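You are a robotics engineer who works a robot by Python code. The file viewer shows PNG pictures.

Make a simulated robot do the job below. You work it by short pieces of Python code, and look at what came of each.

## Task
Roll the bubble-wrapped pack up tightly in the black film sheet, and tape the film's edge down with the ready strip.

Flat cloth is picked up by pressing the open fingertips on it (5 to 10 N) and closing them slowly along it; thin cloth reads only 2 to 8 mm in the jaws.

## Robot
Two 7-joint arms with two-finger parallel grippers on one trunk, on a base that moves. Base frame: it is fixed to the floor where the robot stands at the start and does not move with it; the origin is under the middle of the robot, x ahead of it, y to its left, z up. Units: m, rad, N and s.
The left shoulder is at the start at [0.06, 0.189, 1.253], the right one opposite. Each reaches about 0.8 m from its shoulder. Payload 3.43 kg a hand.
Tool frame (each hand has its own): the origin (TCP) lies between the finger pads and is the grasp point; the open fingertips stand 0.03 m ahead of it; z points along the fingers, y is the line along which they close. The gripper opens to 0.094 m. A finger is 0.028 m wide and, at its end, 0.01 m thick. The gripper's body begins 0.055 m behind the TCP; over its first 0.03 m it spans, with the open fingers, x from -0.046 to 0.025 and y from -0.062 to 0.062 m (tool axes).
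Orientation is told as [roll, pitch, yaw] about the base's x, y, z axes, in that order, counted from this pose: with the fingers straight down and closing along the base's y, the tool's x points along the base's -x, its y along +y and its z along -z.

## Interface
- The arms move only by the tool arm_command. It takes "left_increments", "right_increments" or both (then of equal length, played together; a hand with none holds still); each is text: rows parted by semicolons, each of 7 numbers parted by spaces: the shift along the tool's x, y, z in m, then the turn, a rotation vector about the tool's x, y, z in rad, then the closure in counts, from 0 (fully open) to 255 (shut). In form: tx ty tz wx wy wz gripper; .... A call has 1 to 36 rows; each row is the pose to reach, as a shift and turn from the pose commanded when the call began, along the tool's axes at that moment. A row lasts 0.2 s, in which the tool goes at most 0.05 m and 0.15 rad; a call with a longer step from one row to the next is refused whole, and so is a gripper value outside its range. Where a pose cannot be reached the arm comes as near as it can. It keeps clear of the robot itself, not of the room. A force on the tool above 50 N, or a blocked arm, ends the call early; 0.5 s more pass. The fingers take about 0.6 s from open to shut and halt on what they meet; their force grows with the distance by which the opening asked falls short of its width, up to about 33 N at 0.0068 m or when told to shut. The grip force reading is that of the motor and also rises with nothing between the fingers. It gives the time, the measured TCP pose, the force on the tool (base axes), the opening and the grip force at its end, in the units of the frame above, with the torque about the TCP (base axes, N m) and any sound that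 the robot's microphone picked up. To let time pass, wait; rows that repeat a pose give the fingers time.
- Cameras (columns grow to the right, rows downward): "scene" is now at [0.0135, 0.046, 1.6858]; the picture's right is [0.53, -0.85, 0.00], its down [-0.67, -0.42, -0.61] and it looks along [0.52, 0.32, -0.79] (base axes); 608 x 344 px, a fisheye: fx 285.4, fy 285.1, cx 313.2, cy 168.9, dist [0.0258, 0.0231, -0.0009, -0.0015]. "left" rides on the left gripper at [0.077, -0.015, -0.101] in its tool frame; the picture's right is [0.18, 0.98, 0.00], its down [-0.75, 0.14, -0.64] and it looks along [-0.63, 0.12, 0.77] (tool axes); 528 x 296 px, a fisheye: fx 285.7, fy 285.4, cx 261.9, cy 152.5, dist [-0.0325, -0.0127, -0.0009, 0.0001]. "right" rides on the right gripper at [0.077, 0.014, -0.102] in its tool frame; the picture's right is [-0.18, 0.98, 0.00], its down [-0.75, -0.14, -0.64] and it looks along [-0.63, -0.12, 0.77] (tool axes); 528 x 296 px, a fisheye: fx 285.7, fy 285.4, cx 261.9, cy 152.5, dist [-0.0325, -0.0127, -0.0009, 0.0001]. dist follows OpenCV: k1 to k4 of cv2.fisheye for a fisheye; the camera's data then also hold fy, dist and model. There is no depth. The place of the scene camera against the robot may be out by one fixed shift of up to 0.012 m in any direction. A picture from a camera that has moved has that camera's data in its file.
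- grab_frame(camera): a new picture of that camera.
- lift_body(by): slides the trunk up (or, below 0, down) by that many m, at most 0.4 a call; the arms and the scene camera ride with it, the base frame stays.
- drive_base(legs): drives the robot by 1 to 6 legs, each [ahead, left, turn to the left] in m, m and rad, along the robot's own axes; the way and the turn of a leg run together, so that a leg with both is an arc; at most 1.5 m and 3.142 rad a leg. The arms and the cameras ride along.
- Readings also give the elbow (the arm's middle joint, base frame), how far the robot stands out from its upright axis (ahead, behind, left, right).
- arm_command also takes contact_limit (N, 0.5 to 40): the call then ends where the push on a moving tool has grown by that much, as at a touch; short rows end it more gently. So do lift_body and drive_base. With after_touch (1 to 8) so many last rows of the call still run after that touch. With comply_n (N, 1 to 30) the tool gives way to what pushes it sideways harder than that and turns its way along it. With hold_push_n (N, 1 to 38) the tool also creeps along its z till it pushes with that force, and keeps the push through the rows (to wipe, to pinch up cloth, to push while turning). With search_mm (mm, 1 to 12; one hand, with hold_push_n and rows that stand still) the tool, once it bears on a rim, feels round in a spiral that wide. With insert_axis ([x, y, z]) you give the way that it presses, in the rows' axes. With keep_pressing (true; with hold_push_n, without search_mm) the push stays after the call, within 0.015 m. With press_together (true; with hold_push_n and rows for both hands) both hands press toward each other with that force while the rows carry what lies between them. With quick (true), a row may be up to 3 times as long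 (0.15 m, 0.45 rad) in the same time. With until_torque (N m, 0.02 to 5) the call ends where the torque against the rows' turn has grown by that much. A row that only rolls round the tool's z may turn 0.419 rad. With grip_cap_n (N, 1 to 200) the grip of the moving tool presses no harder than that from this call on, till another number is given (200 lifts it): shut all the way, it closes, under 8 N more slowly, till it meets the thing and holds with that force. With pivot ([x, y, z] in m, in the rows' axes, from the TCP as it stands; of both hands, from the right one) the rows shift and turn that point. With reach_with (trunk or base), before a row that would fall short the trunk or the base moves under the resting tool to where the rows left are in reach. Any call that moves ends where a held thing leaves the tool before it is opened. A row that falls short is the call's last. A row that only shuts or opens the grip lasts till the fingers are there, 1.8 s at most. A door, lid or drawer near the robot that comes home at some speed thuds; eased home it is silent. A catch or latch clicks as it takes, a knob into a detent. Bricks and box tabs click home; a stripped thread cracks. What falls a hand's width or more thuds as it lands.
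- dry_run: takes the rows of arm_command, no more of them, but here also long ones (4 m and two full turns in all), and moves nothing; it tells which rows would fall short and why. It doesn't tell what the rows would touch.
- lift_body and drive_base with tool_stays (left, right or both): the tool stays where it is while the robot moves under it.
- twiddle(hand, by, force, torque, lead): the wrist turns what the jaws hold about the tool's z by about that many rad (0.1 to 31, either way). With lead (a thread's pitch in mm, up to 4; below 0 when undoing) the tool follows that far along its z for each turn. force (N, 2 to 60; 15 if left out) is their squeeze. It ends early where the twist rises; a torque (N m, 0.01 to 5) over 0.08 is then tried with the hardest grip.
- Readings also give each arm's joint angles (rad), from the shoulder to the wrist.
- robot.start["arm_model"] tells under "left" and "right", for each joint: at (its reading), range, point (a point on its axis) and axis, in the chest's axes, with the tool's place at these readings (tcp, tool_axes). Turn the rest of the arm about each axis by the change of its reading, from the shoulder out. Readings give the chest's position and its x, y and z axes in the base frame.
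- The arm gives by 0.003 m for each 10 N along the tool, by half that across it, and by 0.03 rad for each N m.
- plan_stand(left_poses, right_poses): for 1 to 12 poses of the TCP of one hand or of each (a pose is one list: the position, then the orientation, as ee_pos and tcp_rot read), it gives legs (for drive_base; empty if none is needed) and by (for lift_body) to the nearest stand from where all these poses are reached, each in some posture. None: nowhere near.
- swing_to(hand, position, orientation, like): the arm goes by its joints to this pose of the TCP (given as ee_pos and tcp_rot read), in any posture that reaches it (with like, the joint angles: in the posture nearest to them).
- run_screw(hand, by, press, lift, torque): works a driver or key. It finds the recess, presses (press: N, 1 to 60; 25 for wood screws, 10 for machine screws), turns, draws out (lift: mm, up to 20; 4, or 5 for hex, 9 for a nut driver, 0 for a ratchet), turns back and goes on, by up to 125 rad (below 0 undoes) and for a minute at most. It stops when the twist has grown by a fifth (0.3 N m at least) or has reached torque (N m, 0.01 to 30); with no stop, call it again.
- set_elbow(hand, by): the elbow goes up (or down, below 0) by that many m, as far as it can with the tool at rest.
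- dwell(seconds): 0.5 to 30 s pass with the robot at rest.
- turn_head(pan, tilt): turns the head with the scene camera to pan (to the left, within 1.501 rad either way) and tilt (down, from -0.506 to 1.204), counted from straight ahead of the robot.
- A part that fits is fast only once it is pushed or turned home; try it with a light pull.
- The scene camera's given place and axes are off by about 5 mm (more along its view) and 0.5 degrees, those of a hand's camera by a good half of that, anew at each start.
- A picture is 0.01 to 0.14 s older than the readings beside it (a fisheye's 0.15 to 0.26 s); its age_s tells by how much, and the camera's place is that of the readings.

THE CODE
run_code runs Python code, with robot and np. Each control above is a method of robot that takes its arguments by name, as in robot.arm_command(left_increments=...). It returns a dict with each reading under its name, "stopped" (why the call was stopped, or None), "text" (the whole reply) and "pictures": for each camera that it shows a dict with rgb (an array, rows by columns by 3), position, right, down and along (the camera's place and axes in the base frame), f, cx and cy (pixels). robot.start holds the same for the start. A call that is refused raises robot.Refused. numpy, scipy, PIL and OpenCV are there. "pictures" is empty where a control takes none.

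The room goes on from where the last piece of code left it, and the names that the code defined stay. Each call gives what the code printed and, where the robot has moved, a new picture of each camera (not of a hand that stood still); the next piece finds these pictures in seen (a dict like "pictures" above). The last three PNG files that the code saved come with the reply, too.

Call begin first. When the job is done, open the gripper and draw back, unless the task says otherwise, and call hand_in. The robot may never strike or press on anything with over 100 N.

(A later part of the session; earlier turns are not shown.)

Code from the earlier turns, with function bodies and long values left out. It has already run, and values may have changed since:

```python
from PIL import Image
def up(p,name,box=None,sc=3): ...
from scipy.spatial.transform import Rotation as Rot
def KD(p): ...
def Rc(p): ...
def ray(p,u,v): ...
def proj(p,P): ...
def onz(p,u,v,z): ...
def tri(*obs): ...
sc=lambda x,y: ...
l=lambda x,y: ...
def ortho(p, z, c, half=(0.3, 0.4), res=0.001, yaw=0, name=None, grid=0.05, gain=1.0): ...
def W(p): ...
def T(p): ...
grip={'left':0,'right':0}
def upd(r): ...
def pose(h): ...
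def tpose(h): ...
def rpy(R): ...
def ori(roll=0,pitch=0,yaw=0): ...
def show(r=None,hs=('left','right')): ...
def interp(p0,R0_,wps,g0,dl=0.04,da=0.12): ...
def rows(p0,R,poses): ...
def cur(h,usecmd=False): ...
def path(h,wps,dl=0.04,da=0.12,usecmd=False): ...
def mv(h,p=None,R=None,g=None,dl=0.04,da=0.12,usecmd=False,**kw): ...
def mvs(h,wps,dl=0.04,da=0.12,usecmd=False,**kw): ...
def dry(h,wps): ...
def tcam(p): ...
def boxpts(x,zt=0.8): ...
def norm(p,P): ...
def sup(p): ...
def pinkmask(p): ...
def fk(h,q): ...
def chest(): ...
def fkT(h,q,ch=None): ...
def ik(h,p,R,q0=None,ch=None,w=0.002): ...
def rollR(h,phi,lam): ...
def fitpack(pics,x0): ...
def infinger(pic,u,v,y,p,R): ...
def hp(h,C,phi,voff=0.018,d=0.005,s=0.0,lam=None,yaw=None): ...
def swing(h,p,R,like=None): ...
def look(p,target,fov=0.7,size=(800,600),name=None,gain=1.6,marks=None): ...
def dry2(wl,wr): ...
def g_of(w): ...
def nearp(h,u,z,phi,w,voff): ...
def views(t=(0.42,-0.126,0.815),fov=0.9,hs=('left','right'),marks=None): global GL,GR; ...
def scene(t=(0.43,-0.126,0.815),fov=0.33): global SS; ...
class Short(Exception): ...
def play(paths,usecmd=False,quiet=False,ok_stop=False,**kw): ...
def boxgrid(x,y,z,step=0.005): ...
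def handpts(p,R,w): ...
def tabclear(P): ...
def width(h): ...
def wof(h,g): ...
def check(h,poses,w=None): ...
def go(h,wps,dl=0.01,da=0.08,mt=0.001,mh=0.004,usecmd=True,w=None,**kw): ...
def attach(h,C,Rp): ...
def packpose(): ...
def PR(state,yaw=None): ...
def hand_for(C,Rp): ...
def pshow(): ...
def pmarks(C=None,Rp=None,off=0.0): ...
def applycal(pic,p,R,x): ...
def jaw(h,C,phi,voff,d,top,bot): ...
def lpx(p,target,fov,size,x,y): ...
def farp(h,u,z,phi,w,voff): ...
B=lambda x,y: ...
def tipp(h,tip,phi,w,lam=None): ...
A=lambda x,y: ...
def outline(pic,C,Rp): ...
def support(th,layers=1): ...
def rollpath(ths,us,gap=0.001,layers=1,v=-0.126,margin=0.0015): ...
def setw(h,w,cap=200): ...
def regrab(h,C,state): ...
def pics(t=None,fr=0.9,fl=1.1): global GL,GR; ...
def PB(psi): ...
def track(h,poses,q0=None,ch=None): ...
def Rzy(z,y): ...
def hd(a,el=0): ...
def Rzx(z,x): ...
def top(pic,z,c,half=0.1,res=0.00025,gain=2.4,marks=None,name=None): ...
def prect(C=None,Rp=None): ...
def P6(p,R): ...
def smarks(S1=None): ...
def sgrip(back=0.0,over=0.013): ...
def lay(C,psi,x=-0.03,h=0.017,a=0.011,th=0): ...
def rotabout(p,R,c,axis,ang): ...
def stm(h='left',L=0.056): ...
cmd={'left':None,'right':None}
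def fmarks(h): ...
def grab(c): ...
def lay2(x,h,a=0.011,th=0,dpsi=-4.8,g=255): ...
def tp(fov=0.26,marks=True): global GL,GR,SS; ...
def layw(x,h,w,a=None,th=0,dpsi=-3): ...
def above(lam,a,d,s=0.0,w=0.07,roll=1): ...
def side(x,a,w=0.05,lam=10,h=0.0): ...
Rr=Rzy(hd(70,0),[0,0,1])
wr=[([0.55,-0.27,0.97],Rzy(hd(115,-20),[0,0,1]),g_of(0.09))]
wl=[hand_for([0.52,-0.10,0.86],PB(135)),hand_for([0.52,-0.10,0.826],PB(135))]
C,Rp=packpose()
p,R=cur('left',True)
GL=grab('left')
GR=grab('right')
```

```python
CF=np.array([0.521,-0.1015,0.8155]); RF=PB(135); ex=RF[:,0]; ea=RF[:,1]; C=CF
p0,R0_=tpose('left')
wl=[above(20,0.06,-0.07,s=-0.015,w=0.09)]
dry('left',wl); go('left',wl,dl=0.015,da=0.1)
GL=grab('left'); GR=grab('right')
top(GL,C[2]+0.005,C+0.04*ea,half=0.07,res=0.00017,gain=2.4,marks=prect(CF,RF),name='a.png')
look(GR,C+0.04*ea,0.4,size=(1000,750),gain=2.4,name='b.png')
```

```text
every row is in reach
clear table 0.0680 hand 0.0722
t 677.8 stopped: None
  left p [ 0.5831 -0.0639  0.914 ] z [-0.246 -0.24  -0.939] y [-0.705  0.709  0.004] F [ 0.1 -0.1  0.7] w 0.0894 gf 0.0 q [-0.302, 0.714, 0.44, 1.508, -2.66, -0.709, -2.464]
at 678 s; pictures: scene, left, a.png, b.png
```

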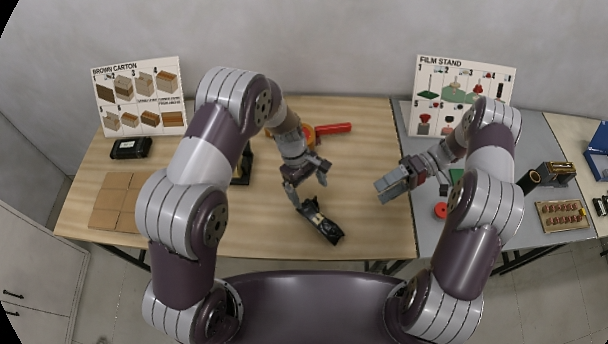

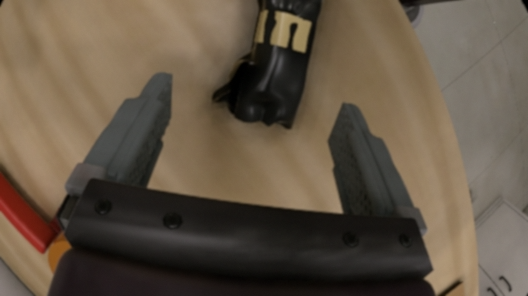

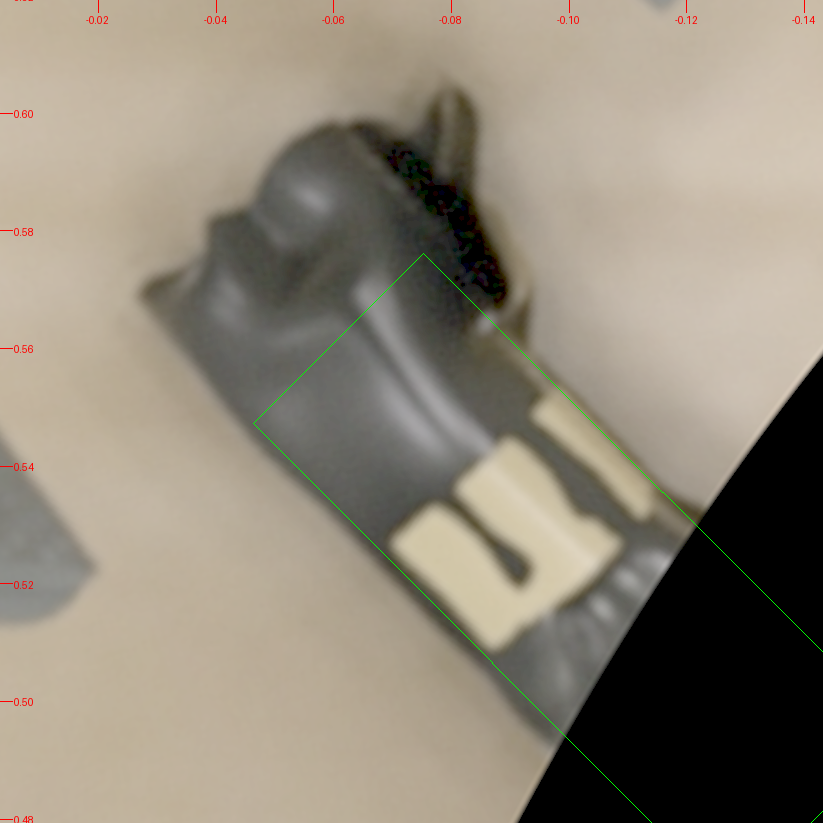

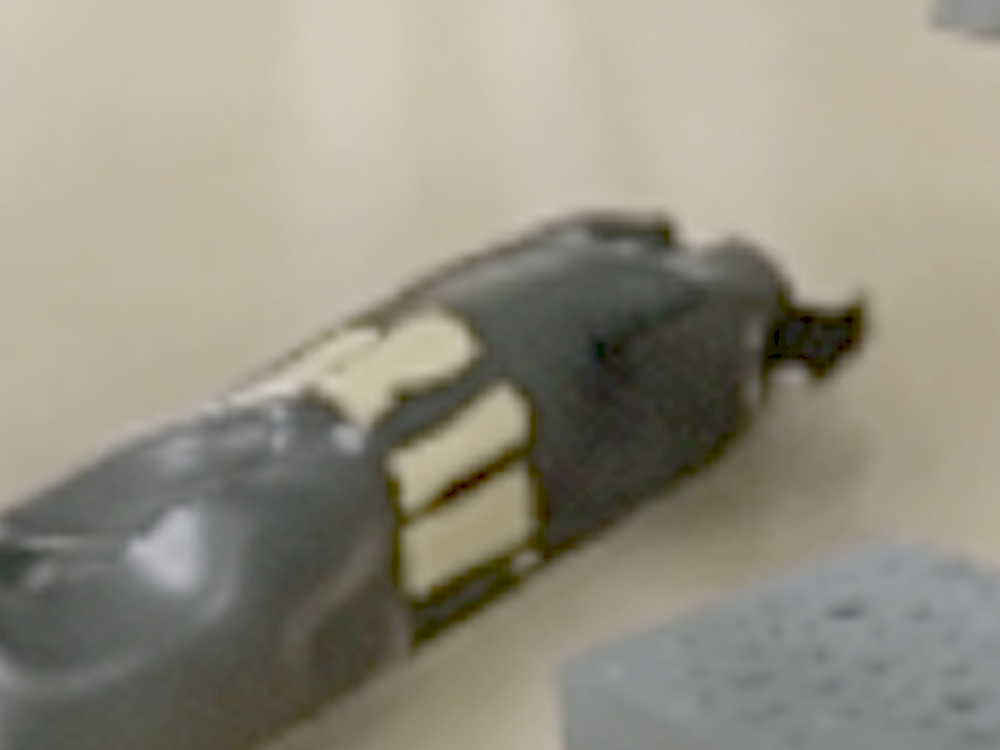

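```python
p0,R0_=cur('left',True)
pm,Rm,_=above(30,0.08,-0.08,s=0.0,w=0.09)
Rmid=Rm@Rot.from_rotvec([0,0,np.pi/2]).as_matrix()
wl=[(pm,Rmid,g_of(0.09)),above(30,0.085,-0.055,s=-0.005,w=0.09,roll=-1)]
Q,e=track('left',path('left',wl,0.02,0.12)); print(e,Q[-1],Q.min(0).round(2),Q.max(0).round(2))
p,R,_=wl[-1]; print('cam',p+R@np.array([0.077,-0.015,-0.101]),'wrist',p-0.205*R[:,2])
dry('left',wl)
```

```text
0.43884452476455865 [-0.6917  0.3903  1.6381  0.0549 -2.8423 -1.0936 -2.982 ] [-0.69  0.32  0.45  0.05 -2.84 -1.29 -2.98] [-0.24  0.72  1.64  1.49 -2.62 -0.72 -2.6 ]
cam [0.6675 0.0591 0.9454] wrist [0.6677 0.0382 1.074 ]
left hand would fall short: row 1, 2, 3, 4 (row 1: joint 3, 7 at its end (1 is at the shoulder); short by 0.003 m and 0.105 rad; another posture of the arm reaches the last pose; with reach_with the robot looks for a place from which the rows are in reach)
at 678 s; pictures: scene
```

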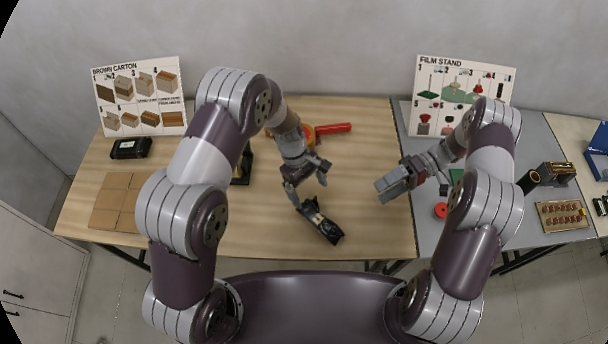

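```python
Rmid=Rm@Rot.from_rotvec([0,0,-np.pi/2]).as_matrix()
wl=[(pm,Rmid,g_of(0.09)),above(30,0.075,-0.055,s=-0.005,w=0.09,roll=-1)]
Q,e=track('left',path('left',wl,0.02,0.12)); print(e,Q[-1],Q.min(0).round(2),Q.max(0).round(2))
ps=path('left',wl,0.02,0.12); print(np.array([p+R@np.array([0.077,-0.015,-0.101]) for p,R,_ in ps])[::4].round(3))
r=dry('left',wl)
if 'every row' in r['text']:
    go('left',wl,dl=0.02,da=0.12)
    GL=grab('left'); look(GL,C+0.06*ea,0.7,size=(1000,750),gain=2.4,name='a.png',marks=pmarks(CF,RF))
```

```text
5.1160784700928535e-06 [-0.1808  0.9426  0.2329  1.5194 -2.5637 -0.8531  0.4874] [-0.29  0.74  0.23  1.48 -2.67 -0.9  -2.35] [-0.16  0.94  0.42  1.52 -2.56 -0.73  0.49]
[[ 0.577 -0.104  1.035]
 [ 0.616 -0.103  1.03 ]
 [ 0.654 -0.086  1.019]
 [ 0.682 -0.054  1.005]
 [ 0.696 -0.024  0.984]
 [ 0.695  0.007  0.964]
 [ 0.679  0.035  0.95 ]]
left hand would fall short: row 4 (row 4: joint 3, 7 at its end (1 is at the shoulder); short by 0.006 m and 2.478 rad; another posture of the arm reaches the last pose; with reach_with the robot looks for a place from which the rows are in reach)
at 678 s; pictures: scene
```

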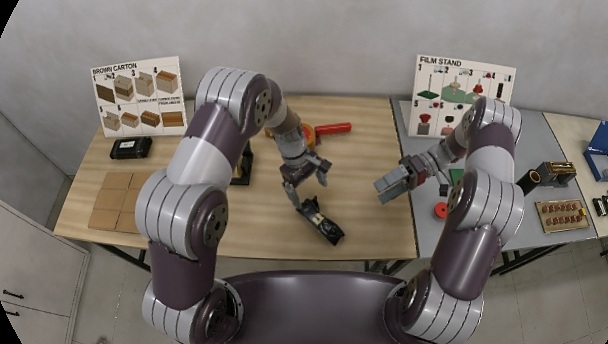

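```python
for w_ in wl:
    r=dry('left',[w_])
    if 'every row' not in r['text']: break
    go('left',[w_],dl=0.02,da=0.12)
GL=grab('left'); look(GL,C+0.06*ea,0.7,size=(1000,750),gain=2.4,name='a.png',marks=pmarks(CF,RF))
```

```text
every row is in reach
clear table 0.0667 hand 0.0949
t 681.0 stopped: None
  left p [ 0.5879 -0.0351  0.9223] z [-0.354 -0.351 -0.867] y [-0.612 -0.614  0.499] F [-0.  -0.6  0.2] w 0.0894 gf 0.0 q [-0.169, 0.82, 0.323, 1.503, -2.595, -0.894, -1.051]
every row is in reach
clear table 0.0586 hand 0.1455
t 684.2 stopped: None
  left p [ 0.588  -0.0421  0.8976] z [-0.35  -0.349 -0.869] y [ 0.709 -0.705 -0.003] F [-1.1  0.6  0.2] w 0.0894 gf 0.2 q [-0.187, 0.922, 0.251, 1.518, -2.567, -0.85, 0.499]
at 684 s; pictures: scene, left, a.png
```

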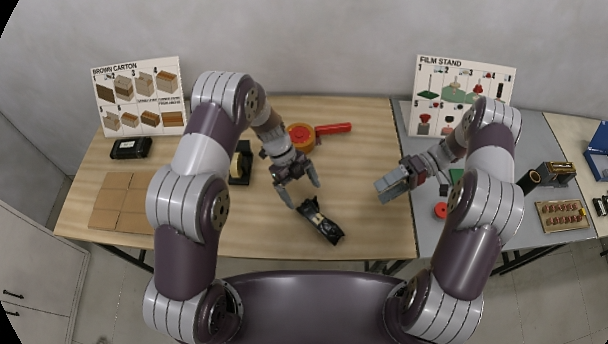

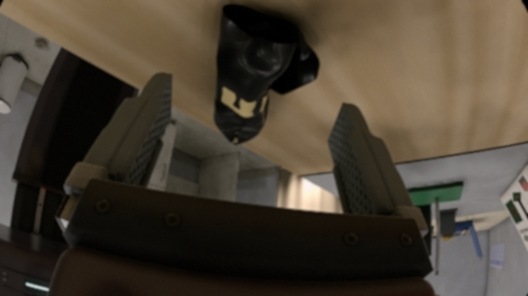

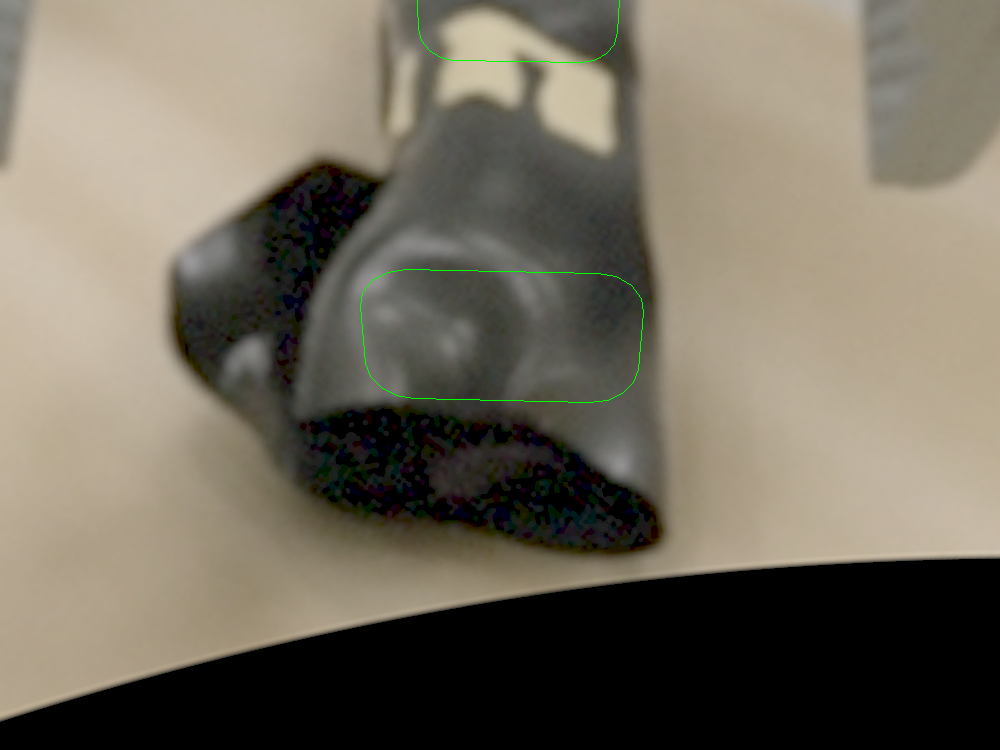

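```python
wl=[above(30,0.056,-0.03,s=-0.008,w=0.09,roll=-1),above(30,0.052,0.002,s=-0.008,w=0.09,roll=-1)]
dry('left',wl); go('left',wl,dl=0.006,da=0.1,mt=0.002,contact_limit=4)
ws=np.arange(0.086,0.045,-0.004)
wl=[above(30,0.052,0.002,s=-0.001-0.007*(w-0.046)/0.044,w=w,roll=-1) for w in ws]
go('left',wl+[wl[-1]],dl=0.01,mt=0.002)
GL=grab('left'); GR=grab('right')
a=look(GL,C+0.05*ea,0.8,size=(750,650),gain=2.4); b=look(GR,C+0.03*ea,0.45,size=(750,650),gain=2.4)
Image.fromarray(np.hstack([np.array(a),np.array(b)])).save('a.png')
```

```text
every row is in reach
clear table 0.0065 hand 0.1470
t 687.2 stopped: None
  left p [ 0.5732 -0.0612  0.841 ] z [-0.354 -0.352 -0.867] y [ 0.706 -0.708 -0.001] F [0.6 0.3 0.4] w 0.0894 gf 0.1 q [-0.236, 1.047, 0.295, 1.449, -2.482, -0.761, 0.436]
clear table 0.0065 hand 0.1499
t 690.6 stopped: None
  left p [ 0.5699 -0.0552  0.8414] z [-0.352 -0.348 -0.869] y [ 0.705 -0.709 -0.001] F [-0.9  0.2 -0.6] w 0.0458 gf 1.1 q [-0.227, 1.033, 0.305, 1.468, -2.48, -0.749, 0.421]
at 691 s; pictures: scene, left, a.png
```

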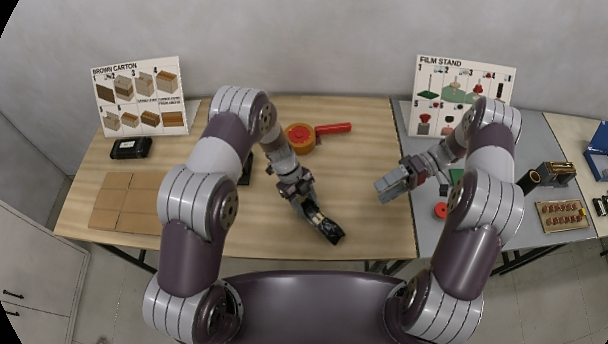

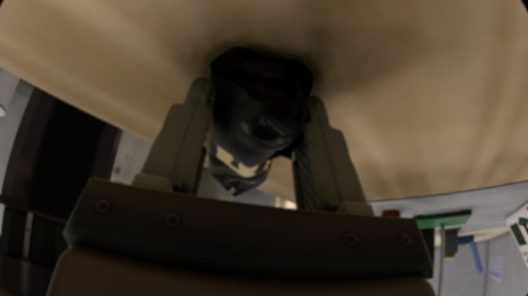

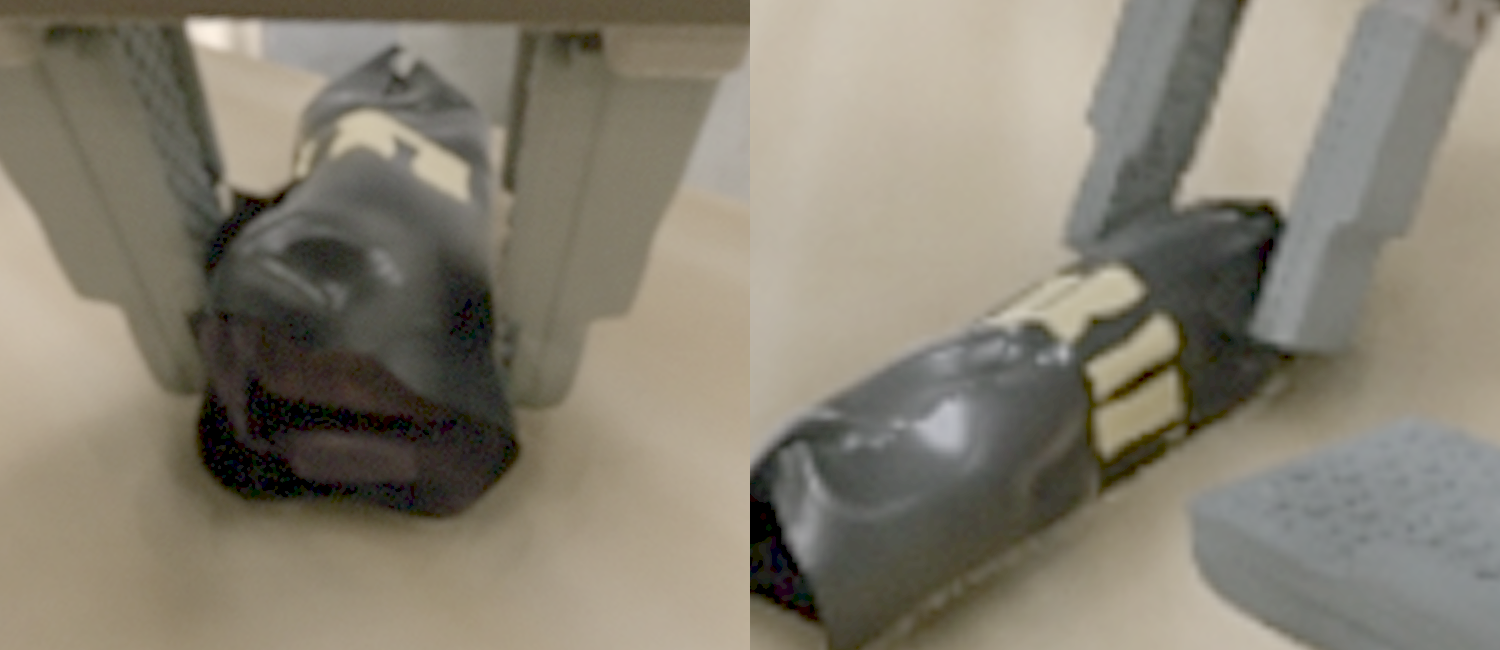

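```python
r=upd(robot.dwell(seconds=2.0))
setw('left',0.088)
r=upd(robot.dwell(seconds=1.5))
GL=grab('left'); GR=grab('right')
a=look(GL,C+0.05*ea,0.8,size=(750,650),gain=2.4); b=look(GR,C+0.03*ea,0.45,size=(750,650),gain=2.4)
Image.fromarray(np.hstack([np.array(a),np.array(b)])).save('a.png')
```

```text
left width 0.0875
at 695 s; pictures: scene, left, a.png
```

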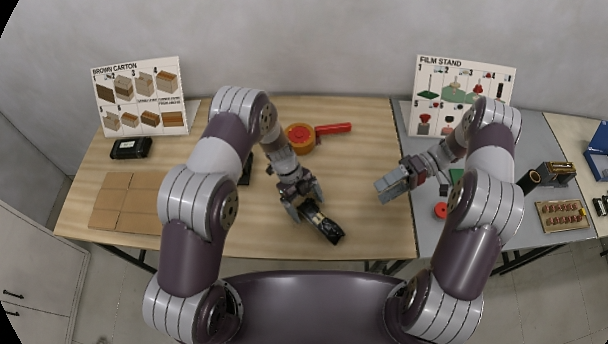

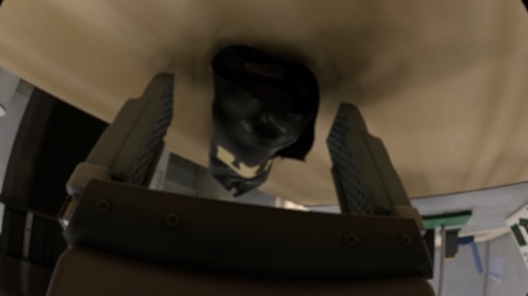

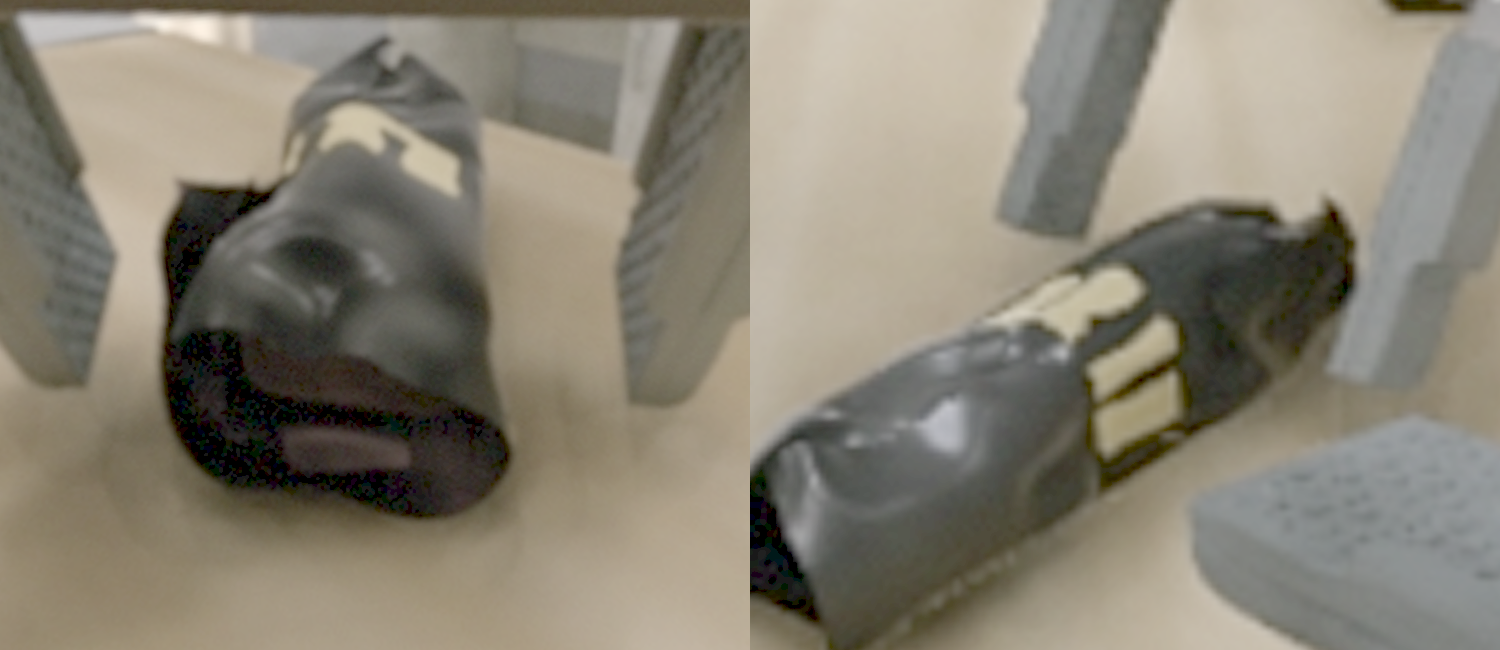

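```python
go('left',[above(30,0.056,-0.05,s=-0.002,w=0.088,roll=-1)],dl=0.008,da=0.1,mt=0.002)
setw('left',0.004)
def press_pose(x,h,w,a=0.012,lam=11):
    return above(lam,a,-h,s=x,w=w,roll=-1)
wl=[press_pose(0.0,0.04,0.004)]
Q,e=track('left',path('left',wl+[press_pose(0,0.015,0.004)],0.02,0.12)); print(e,Q[-1]); r=dry('left',wl+[press_pose(0,0.015,0.004)])
if 'every row' in r['text']:
    go('left',wl,dl=0.01,da=0.08)
SS=grab('scene'); GR=grab('right'); GL=grab('left')
a=look(GL,C+0.02*ea,0.8,size=(750,650),gain=2.4,marks=pmarks(CF,RF)); b=look(GR,C+0.01*ea,0.45,size=(750,650),gain=2.4,marks=pmarks(CF,RF))
Image.fromarray(np.hstack([np.array(a),np.array(b)])).save('a.png')
```

```text
clear table 0.0139 hand 0.1415
t 696.9 stopped: None
  left p [ 0.5739 -0.0522  0.8906] z [-0.354 -0.347 -0.868] y [ 0.705 -0.709 -0.004] F [-0.2 -0.7  0.6] w 0.0875 gf 0.0 q [-0.22, 0.904, 0.281, 1.548, -2.529, -0.808, 0.482]
left width 0.0036
1.486713755928111e-05 [-0.4774  0.8164  0.3693  1.7269 -2.5611 -0.3395  0.6992]
every row is in reach
clear table 0.0528 hand 0.0752
t 699.7 stopped: None
  left p [ 0.534  -0.0896  0.8873] z [-0.136 -0.133 -0.982] y [ 0.706 -0.709 -0.002] F [ 0.1 -0.7  0.7] w 0.0036 gf 0.0 q [-0.483, 0.749, 0.339, 1.782, -2.632, -0.377, 0.777]
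at 700 s; pictures: scene, left, a.png
```

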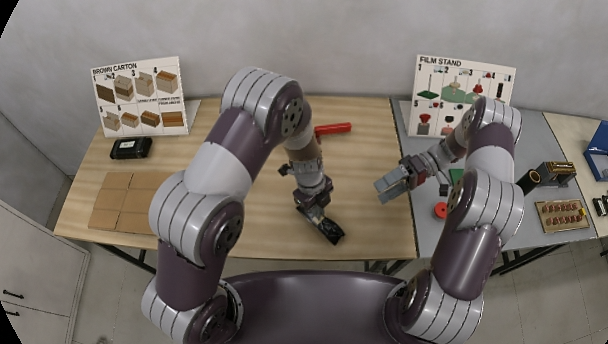

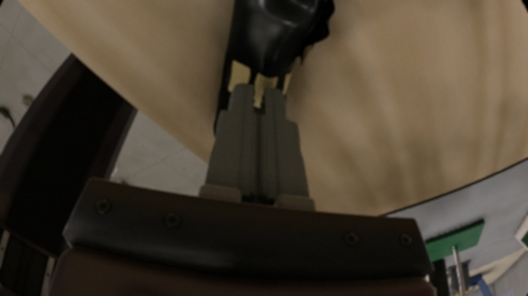

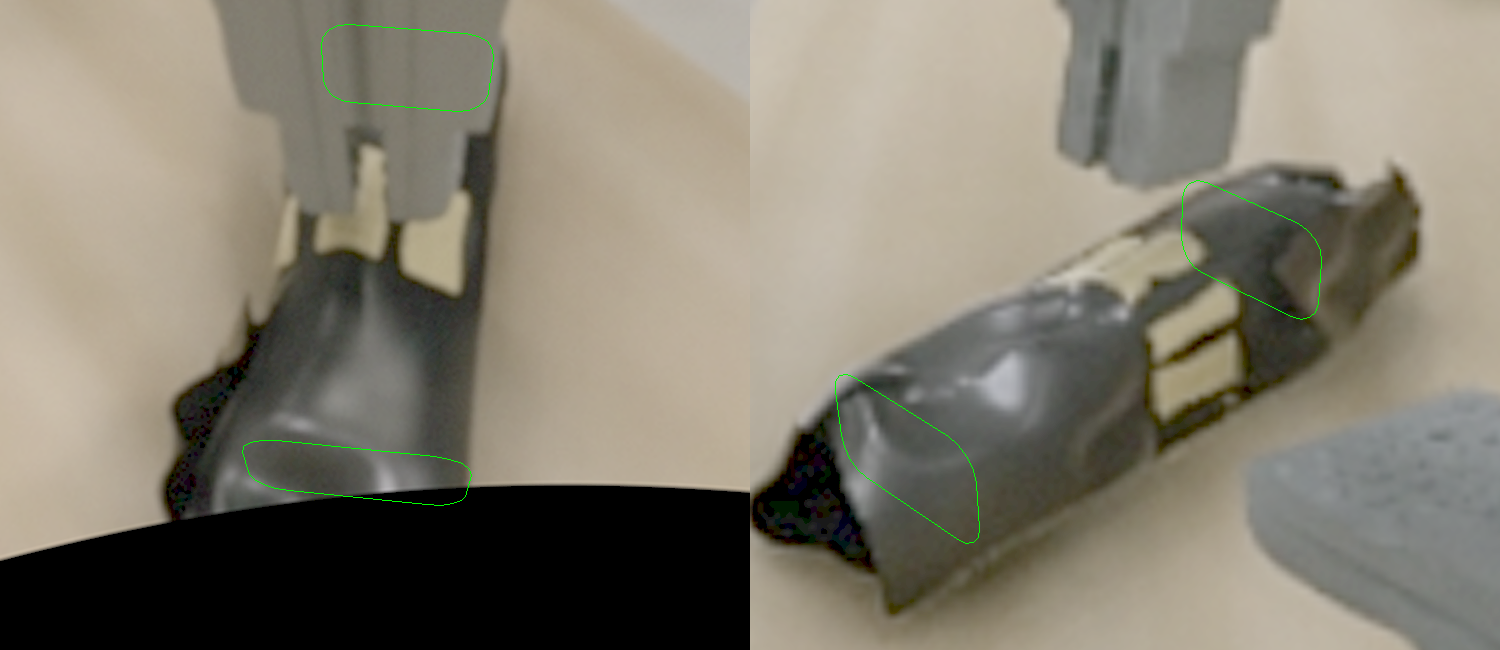

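```python
go('left',[press_pose(-0.001,0.026,0.004,a=0.010)],dl=0.005)
go('left',[press_pose(-0.001,0.012,0.004,a=0.010)],dl=0.0012,contact_limit=5)
r=upd(robot.dwell(seconds=1.0)); show(hs=('left',))
p,R=tpose('left'); print('tip h',(p+0.03*R[:,2])[2]-C[2])
GR=grab('right'); b=look(GR,C+0.01*ea,0.45,size=(750,650),gain=2.4)
cmd['left']=None
go('left',[(p+[0,0,0.03],R,grip['left'])],dl=0.004)
GR=grab('right'); a=look(GR,C+0.01*ea,0.45,size=(750,650),gain=2.4)
Image.fromarray(np.hstack([np.array(b),np.array(a)])).save('a.png')
```

```text
clear table 0.0388 hand 0.0753
t 700.6 stopped: None
  left p [ 0.5321 -0.0916  0.8728] z [-0.138 -0.132 -0.982] y [ 0.705 -0.709 -0.004] F [ 0.7 -0.7 -0.1] w 0.0036 gf 0.0 q [-0.489, 0.784, 0.354, 1.752, -2.601, -0.36, 0.752]
clear table 0.0248 hand 0.0755
t 703.2 stopped: None
  left p [ 0.5321 -0.0925  0.8598] z [-0.138 -0.132 -0.982] y [ 0.705 -0.709 -0.004] F [ 0.2 -0.8  2.7] w 0.0037 gf 0.1 q [-0.489, 0.815, 0.368, 1.724, -2.573, -0.342, 0.721]
t 704.2 stopped: None
  left p [ 0.5321 -0.0925  0.8598] z [-0.137 -0.133 -0.982] y [ 0.706 -0.709 -0.002] F [0.3 0.3 2.4] w 0.0037 gf 0.3 q [-0.489, 0.815, 0.37, 1.724, -2.571, -0.342, 0.719]
  >> left_mean force: [0.31, -0.54, 2.38]
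  >> right_mean force: [0.08, 0.2, -0.07]
tip h 0.014851322290314162
clear table 0.0314 hand 0.0711
t 706.1 stopped: None
  left p [ 0.5327 -0.092   0.8873] z [-0.137 -0.133 -0.982] y [ 0.706 -0.709 -0.002] F [ 0.2 -0.3  0.6] w 0.0036 gf 0.1 q [-0.489, 0.749, 0.333, 1.782, -2.634, -0.38, 0.787]
at 706 s; pictures: scene, a.png
```

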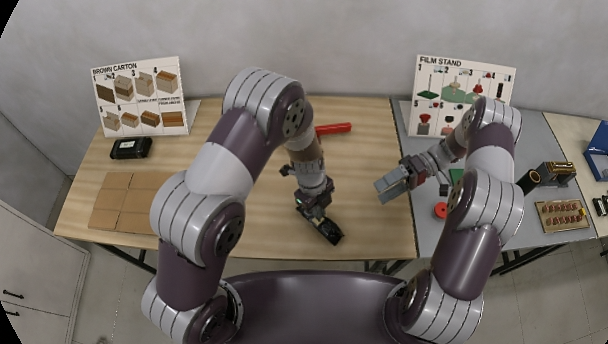

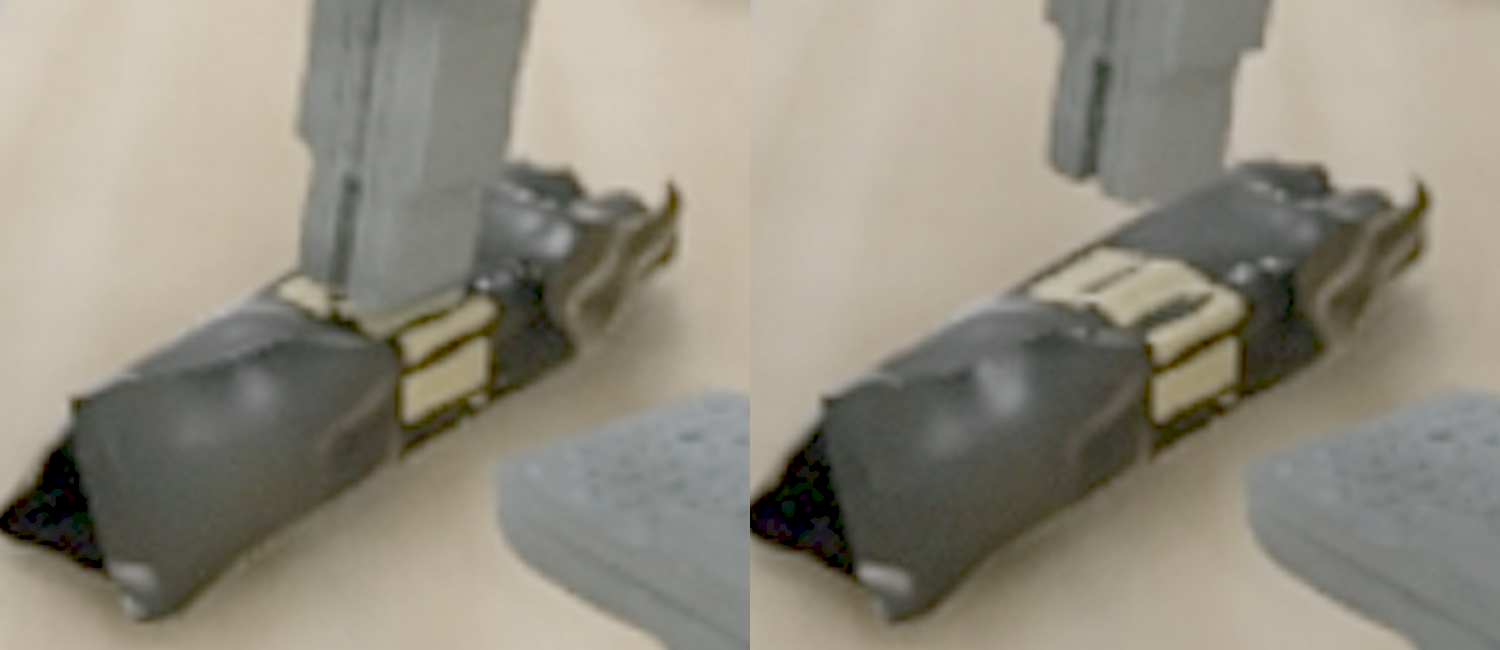

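```python
setw('left',0.011)
go('left',[press_pose(-0.002,0.024,0.011,a=0.008)],dl=0.005)
go('left',[press_pose(-0.002,0.0095,0.011,a=0.008)],dl=0.0012,contact_limit=6)
r=upd(robot.dwell(seconds=1.5)); show(hs=('left',))
p,R=tpose('left'); cmd['left']=None
go('left',[(p+[0,0,0.04],R,grip['left'])],dl=0.004)
wl=[above(30,0.05,-0.12,s=0.02,w=0.09,roll=-1)]
dry('left',wl); go('left',wl,dl=0.02,da=0.1)
GR=grab('right'); GL=grab('left')
a=look(GL,C+0.01*ea,0.55,size=(750,650),gain=2.4); b=look(GR,C+0.0*ea,0.55,size=(750,650),gain=2.4)
Image.fromarray(np.hstack([np.array(a),np.array(b)])).save('a.png')
```

```text
left width 0.0105
clear table 0.0368 hand 0.0714
t 708.0 stopped: None
  left p [ 0.5346 -0.0925  0.8676] z [-0.134 -0.131 -0.982] y [ 0.706 -0.709 -0.002] F [-0.1 -0.4 -0.4] w 0.0105 gf 0.1 q [-0.492, 0.799, 0.353, 1.742, -2.601, -0.354, 0.752]
clear table 0.0223 hand 0.0737
t 710.7 stopped: stopped in row 11 (left hand): the force on the tool changed by as much as was asked; the commanded pose now lies on the row's line, as far along as the tool got
  left p [ 0.5344 -0.0911  0.8592] z [-0.134 -0.131 -0.982] y [ 0.706 -0.709 -0.002] F [-0.5  0.6  1.5] w 0.0107 gf 0.6 q [-0.49, 0.819, 0.363, 1.726, -2.58, -0.342, 0.73]
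t 712.2 stopped: None
  left p [ 0.5344 -0.0911  0.8592] z [-0.134 -0.131 -0.982] y [ 0.706 -0.709 -0.002] F [ 0.5 -0.4  1.6] w 0.0107 gf 0.1 q [-0.49, 0.819, 0.361, 1.726, -2.58, -0.342, 0.73]
  >> left_mean force: [0.11, -0.09, 1.65]
  >> right_mean force: [0.15, 0.14, 0.01]
clear table 0.0311 hand 0.0709
t 714.4 stopped: None
  left p [ 0.5338 -0.0931  0.8976] z [-0.134 -0.131 -0.982] y [ 0.706 -0.709 -0.002] F [ 0.9 -0.3  0.5] w 0.0107 gf 0.1 q [-0.492, 0.726, 0.314, 1.803, -2.662, -0.396, 0.82]
every row is in reach
clear table 0.0790 hand 0.0832
t 715.8 stopped: None
  left p [ 0.552  -0.0415  0.9609] z [-0.348 -0.354 -0.868] y [ 0.709 -0.706  0.003] F [ 0.6 -0.6  0.1] w 0.0897 gf 0.0 q [-0.201, 0.679, 0.265, 1.742, -2.555, -0.848, 0.503]
at 716 s; pictures: scene, left, a.png
```

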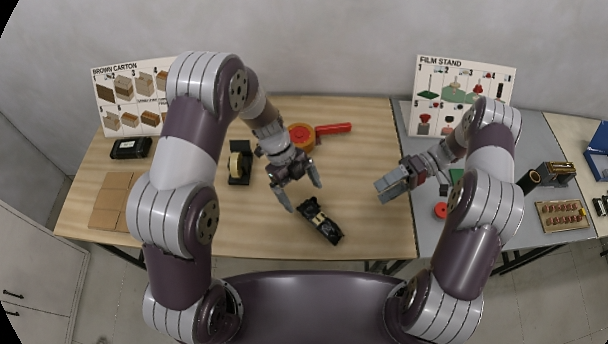

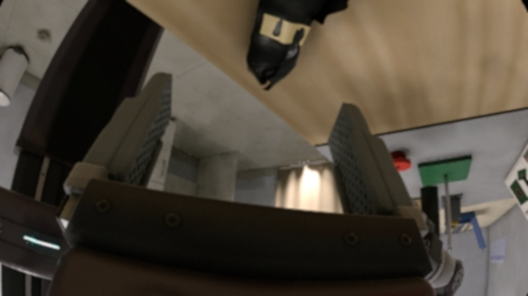

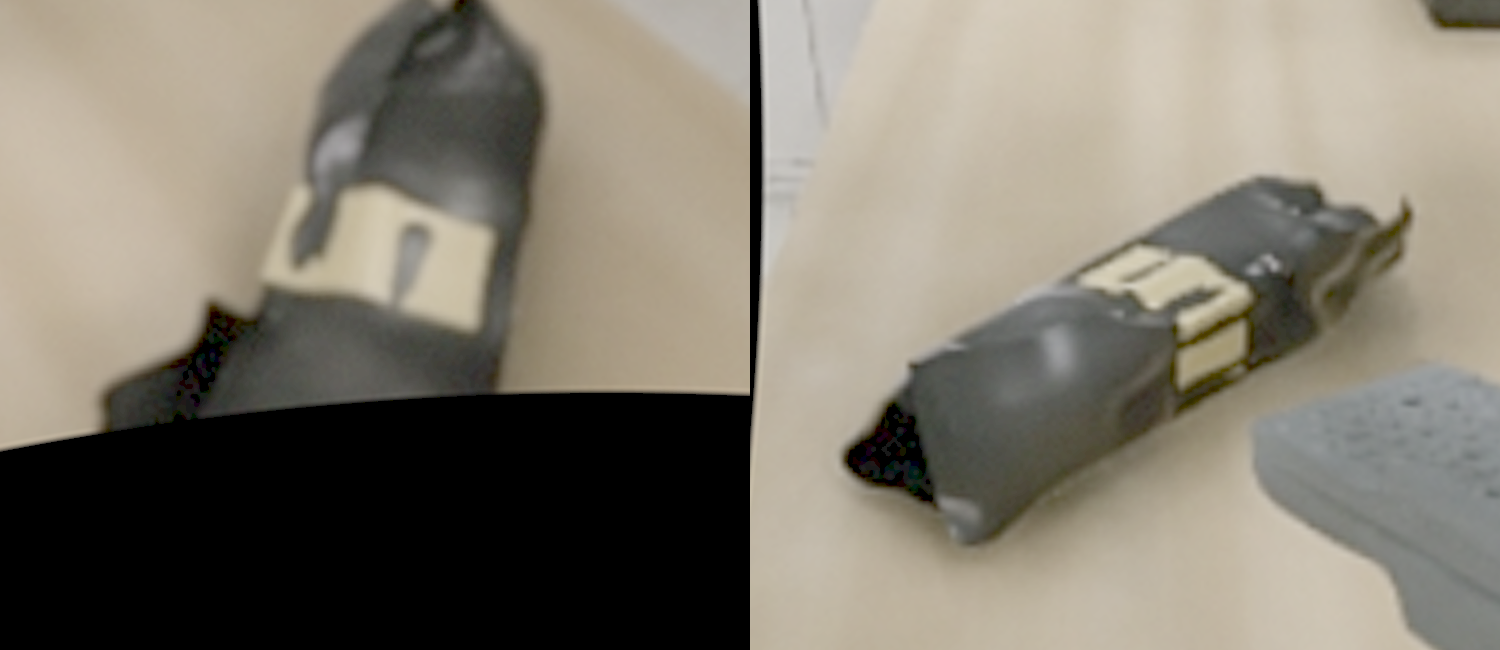

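```python
wl=[above(30,0.056,-0.03,s=-0.008,w=0.09,roll=-1)]
go('left',wl,dl=0.015,da=0.1)
GR=grab('right'); GL=grab('left'); SS=grab('scene')
a=look(GL,C+0.05*ea,0.8,size=(750,650),gain=2.4,marks=pmarks(CF,RF)); b=look(SS,C+0.0*ea,0.25,size=(750,650),gain=1.8,marks=pmarks(CF,RF))
Image.fromarray(np.hstack([np.array(a),np.array(b)])).save('a.png')
```

```text
clear table 0.0385 hand 0.1322
t 717.6 stopped: None
  left p [ 0.5757 -0.0592  0.8711] z [-0.352 -0.357 -0.865] y [ 0.708 -0.707  0.004] F [ 0.1 -0.4 -0.2] w 0.0897 gf 0.1 q [-0.225, 0.965, 0.283, 1.51, -2.496, -0.789, 0.45]
at 718 s; pictures: scene, left, a.png
```

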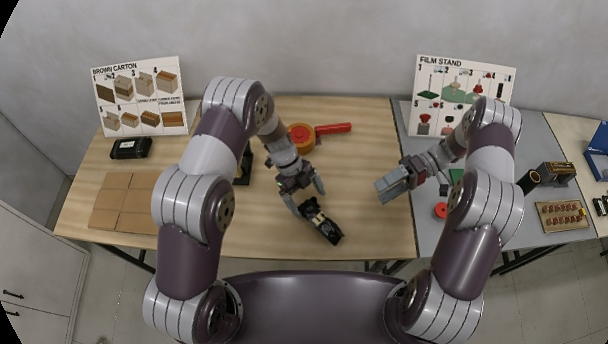

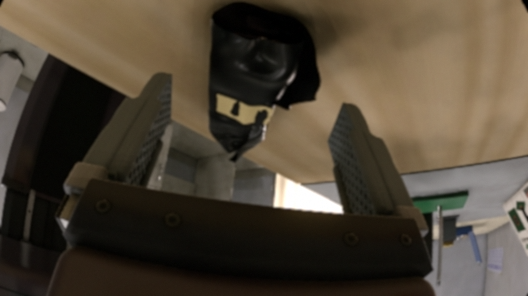

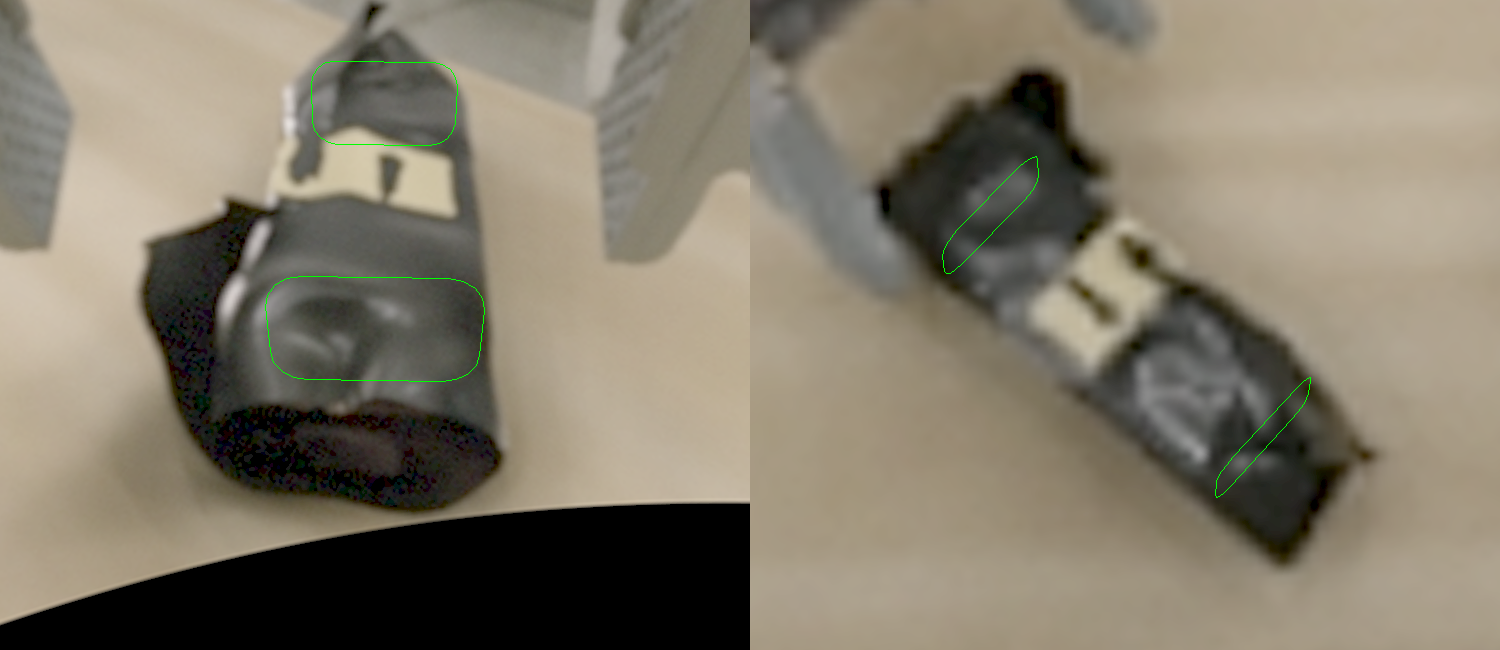

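```python
def squeeze(a,wmin,d=0.002,s1=-0.002):
    go('left',[above(30,a,-0.03,s=-0.008,w=0.08,roll=-1),above(30,a,d,s=-0.008,w=0.08,roll=-1)],dl=0.006,da=0.1,mt=0.002,contact_limit=4,quiet=True)
    ws=np.linspace(0.076,wmin,int((0.076-wmin)/0.0035)+1)
    wl=[above(30,a,d,s=s1+(-0.008-s1)*(w-wmin)/(0.08-wmin),w=w,roll=-1) for w in ws]
    go('left',wl+[wl[-1]],dl=0.01,mt=0.002)
    upd(robot.dwell(seconds=2.0))
    G=grab('left'); setw('left',0.08); upd(robot.dwell(seconds=1.0)); G2=grab('left')
    return [np.array(look(g,C+0.05*ea,0.8,size=(700,600),gain=2.4)) for g in (G,G2)]
setw('left',0.08)
ims=squeeze(0.044,0.047)
Image.fromarray(np.hstack(ims)).save('a.png')
```

```text
left width 0.08
clear table 0.0065 hand 0.1352
clear table 0.0065 hand 0.1413
t 724.3 stopped: None
  left p [ 0.5617 -0.0622  0.8391] z [-0.351 -0.356 -0.866] y [ 0.708 -0.706  0.003] F [ 0.4 -0.4 -0.2] w 0.0472 gf 0.3 q [-0.244, 1.026, 0.319, 1.485, -2.442, -0.728, 0.398]
left width 0.0805
at 728 s; pictures: scene, left, a.png
```

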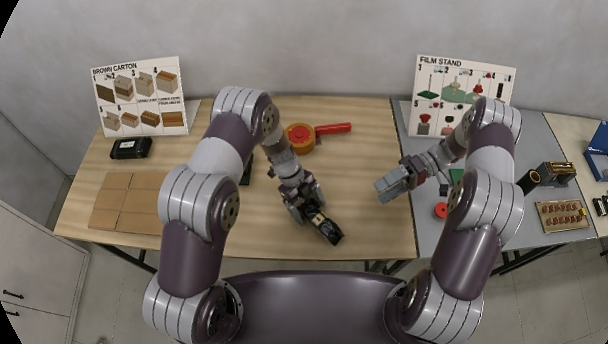

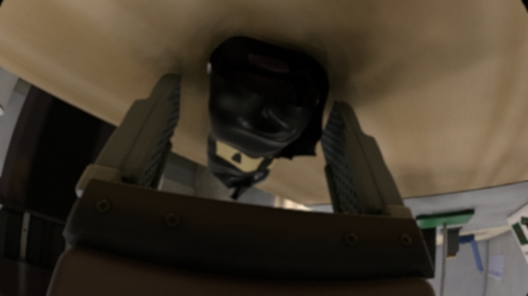

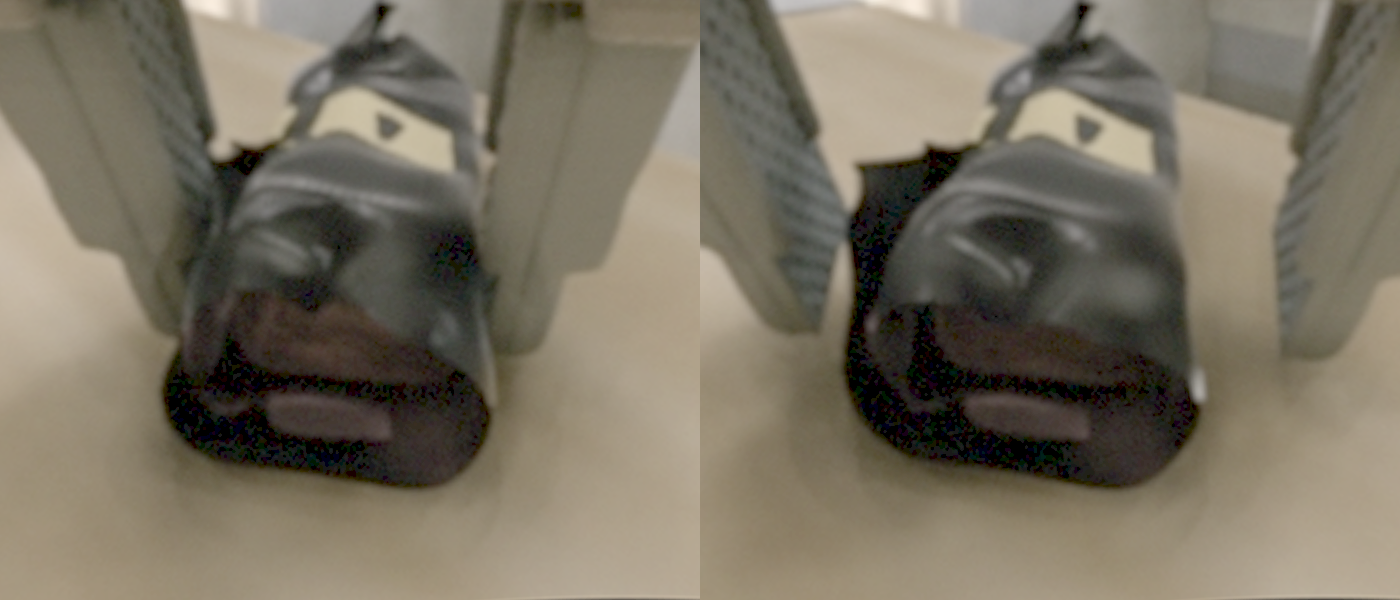

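```python
go('left',[above(30,0.05,-0.03,s=-0.004,w=0.08,roll=-1)],dl=0.006,quiet=True)
ims=squeeze(0.072,0.032,d=0.002,s1=0.003)
go('left',[above(30,0.06,-0.035,s=-0.004,w=0.08,roll=-1)],dl=0.006,quiet=True)
GL=grab('left'); ims.append(np.array(look(GL,C+0.05*ea,0.8,size=(700,600),gain=2.4,marks=pmarks(CF,RF))))
Image.fromarray(np.hstack(ims)).save('a.png')
```

```text
clear table 0.0118 hand 0.1414
clear table 0.0065 hand 0.1459
clear table 0.0065 hand 0.1668
t 741.2 stopped: None
  left p [ 0.5786 -0.0393  0.8383] z [-0.35  -0.359 -0.865] y [ 0.707 -0.707  0.007] F [ 0.1  0.5 -0.5] w 0.04 gf 32.3 q [-0.178, 1.051, 0.298, 1.443, -2.505, -0.77, 0.4]
left width 0.0797
clear table 0.0118 hand 0.1480
at 747 s; pictures: scene, left
```

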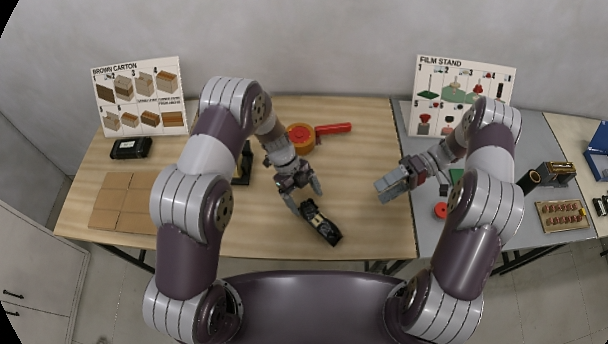

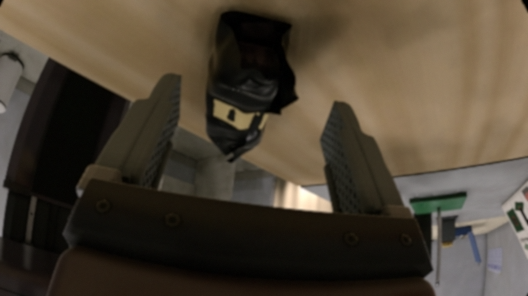

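```python
Image.fromarray(np.hstack(ims[:2])).save('a.png')
GR=grab('right'); SS=grab('scene')
a=Image.fromarray(ims[2]); b=look(GR,C+0.0*ea,0.6,size=(750,600),gain=2.4,marks=pmarks(CF,RF))
Image.fromarray(np.hstack([np.array(a),np.array(b)])).save('b.png')
look(SS,C,0.27,size=(750,650),gain=1.8,marks=pmarks(CF,RF),name='c.png')
```

```text
at 747 s; pictures: a.png, b.png, c.png
```

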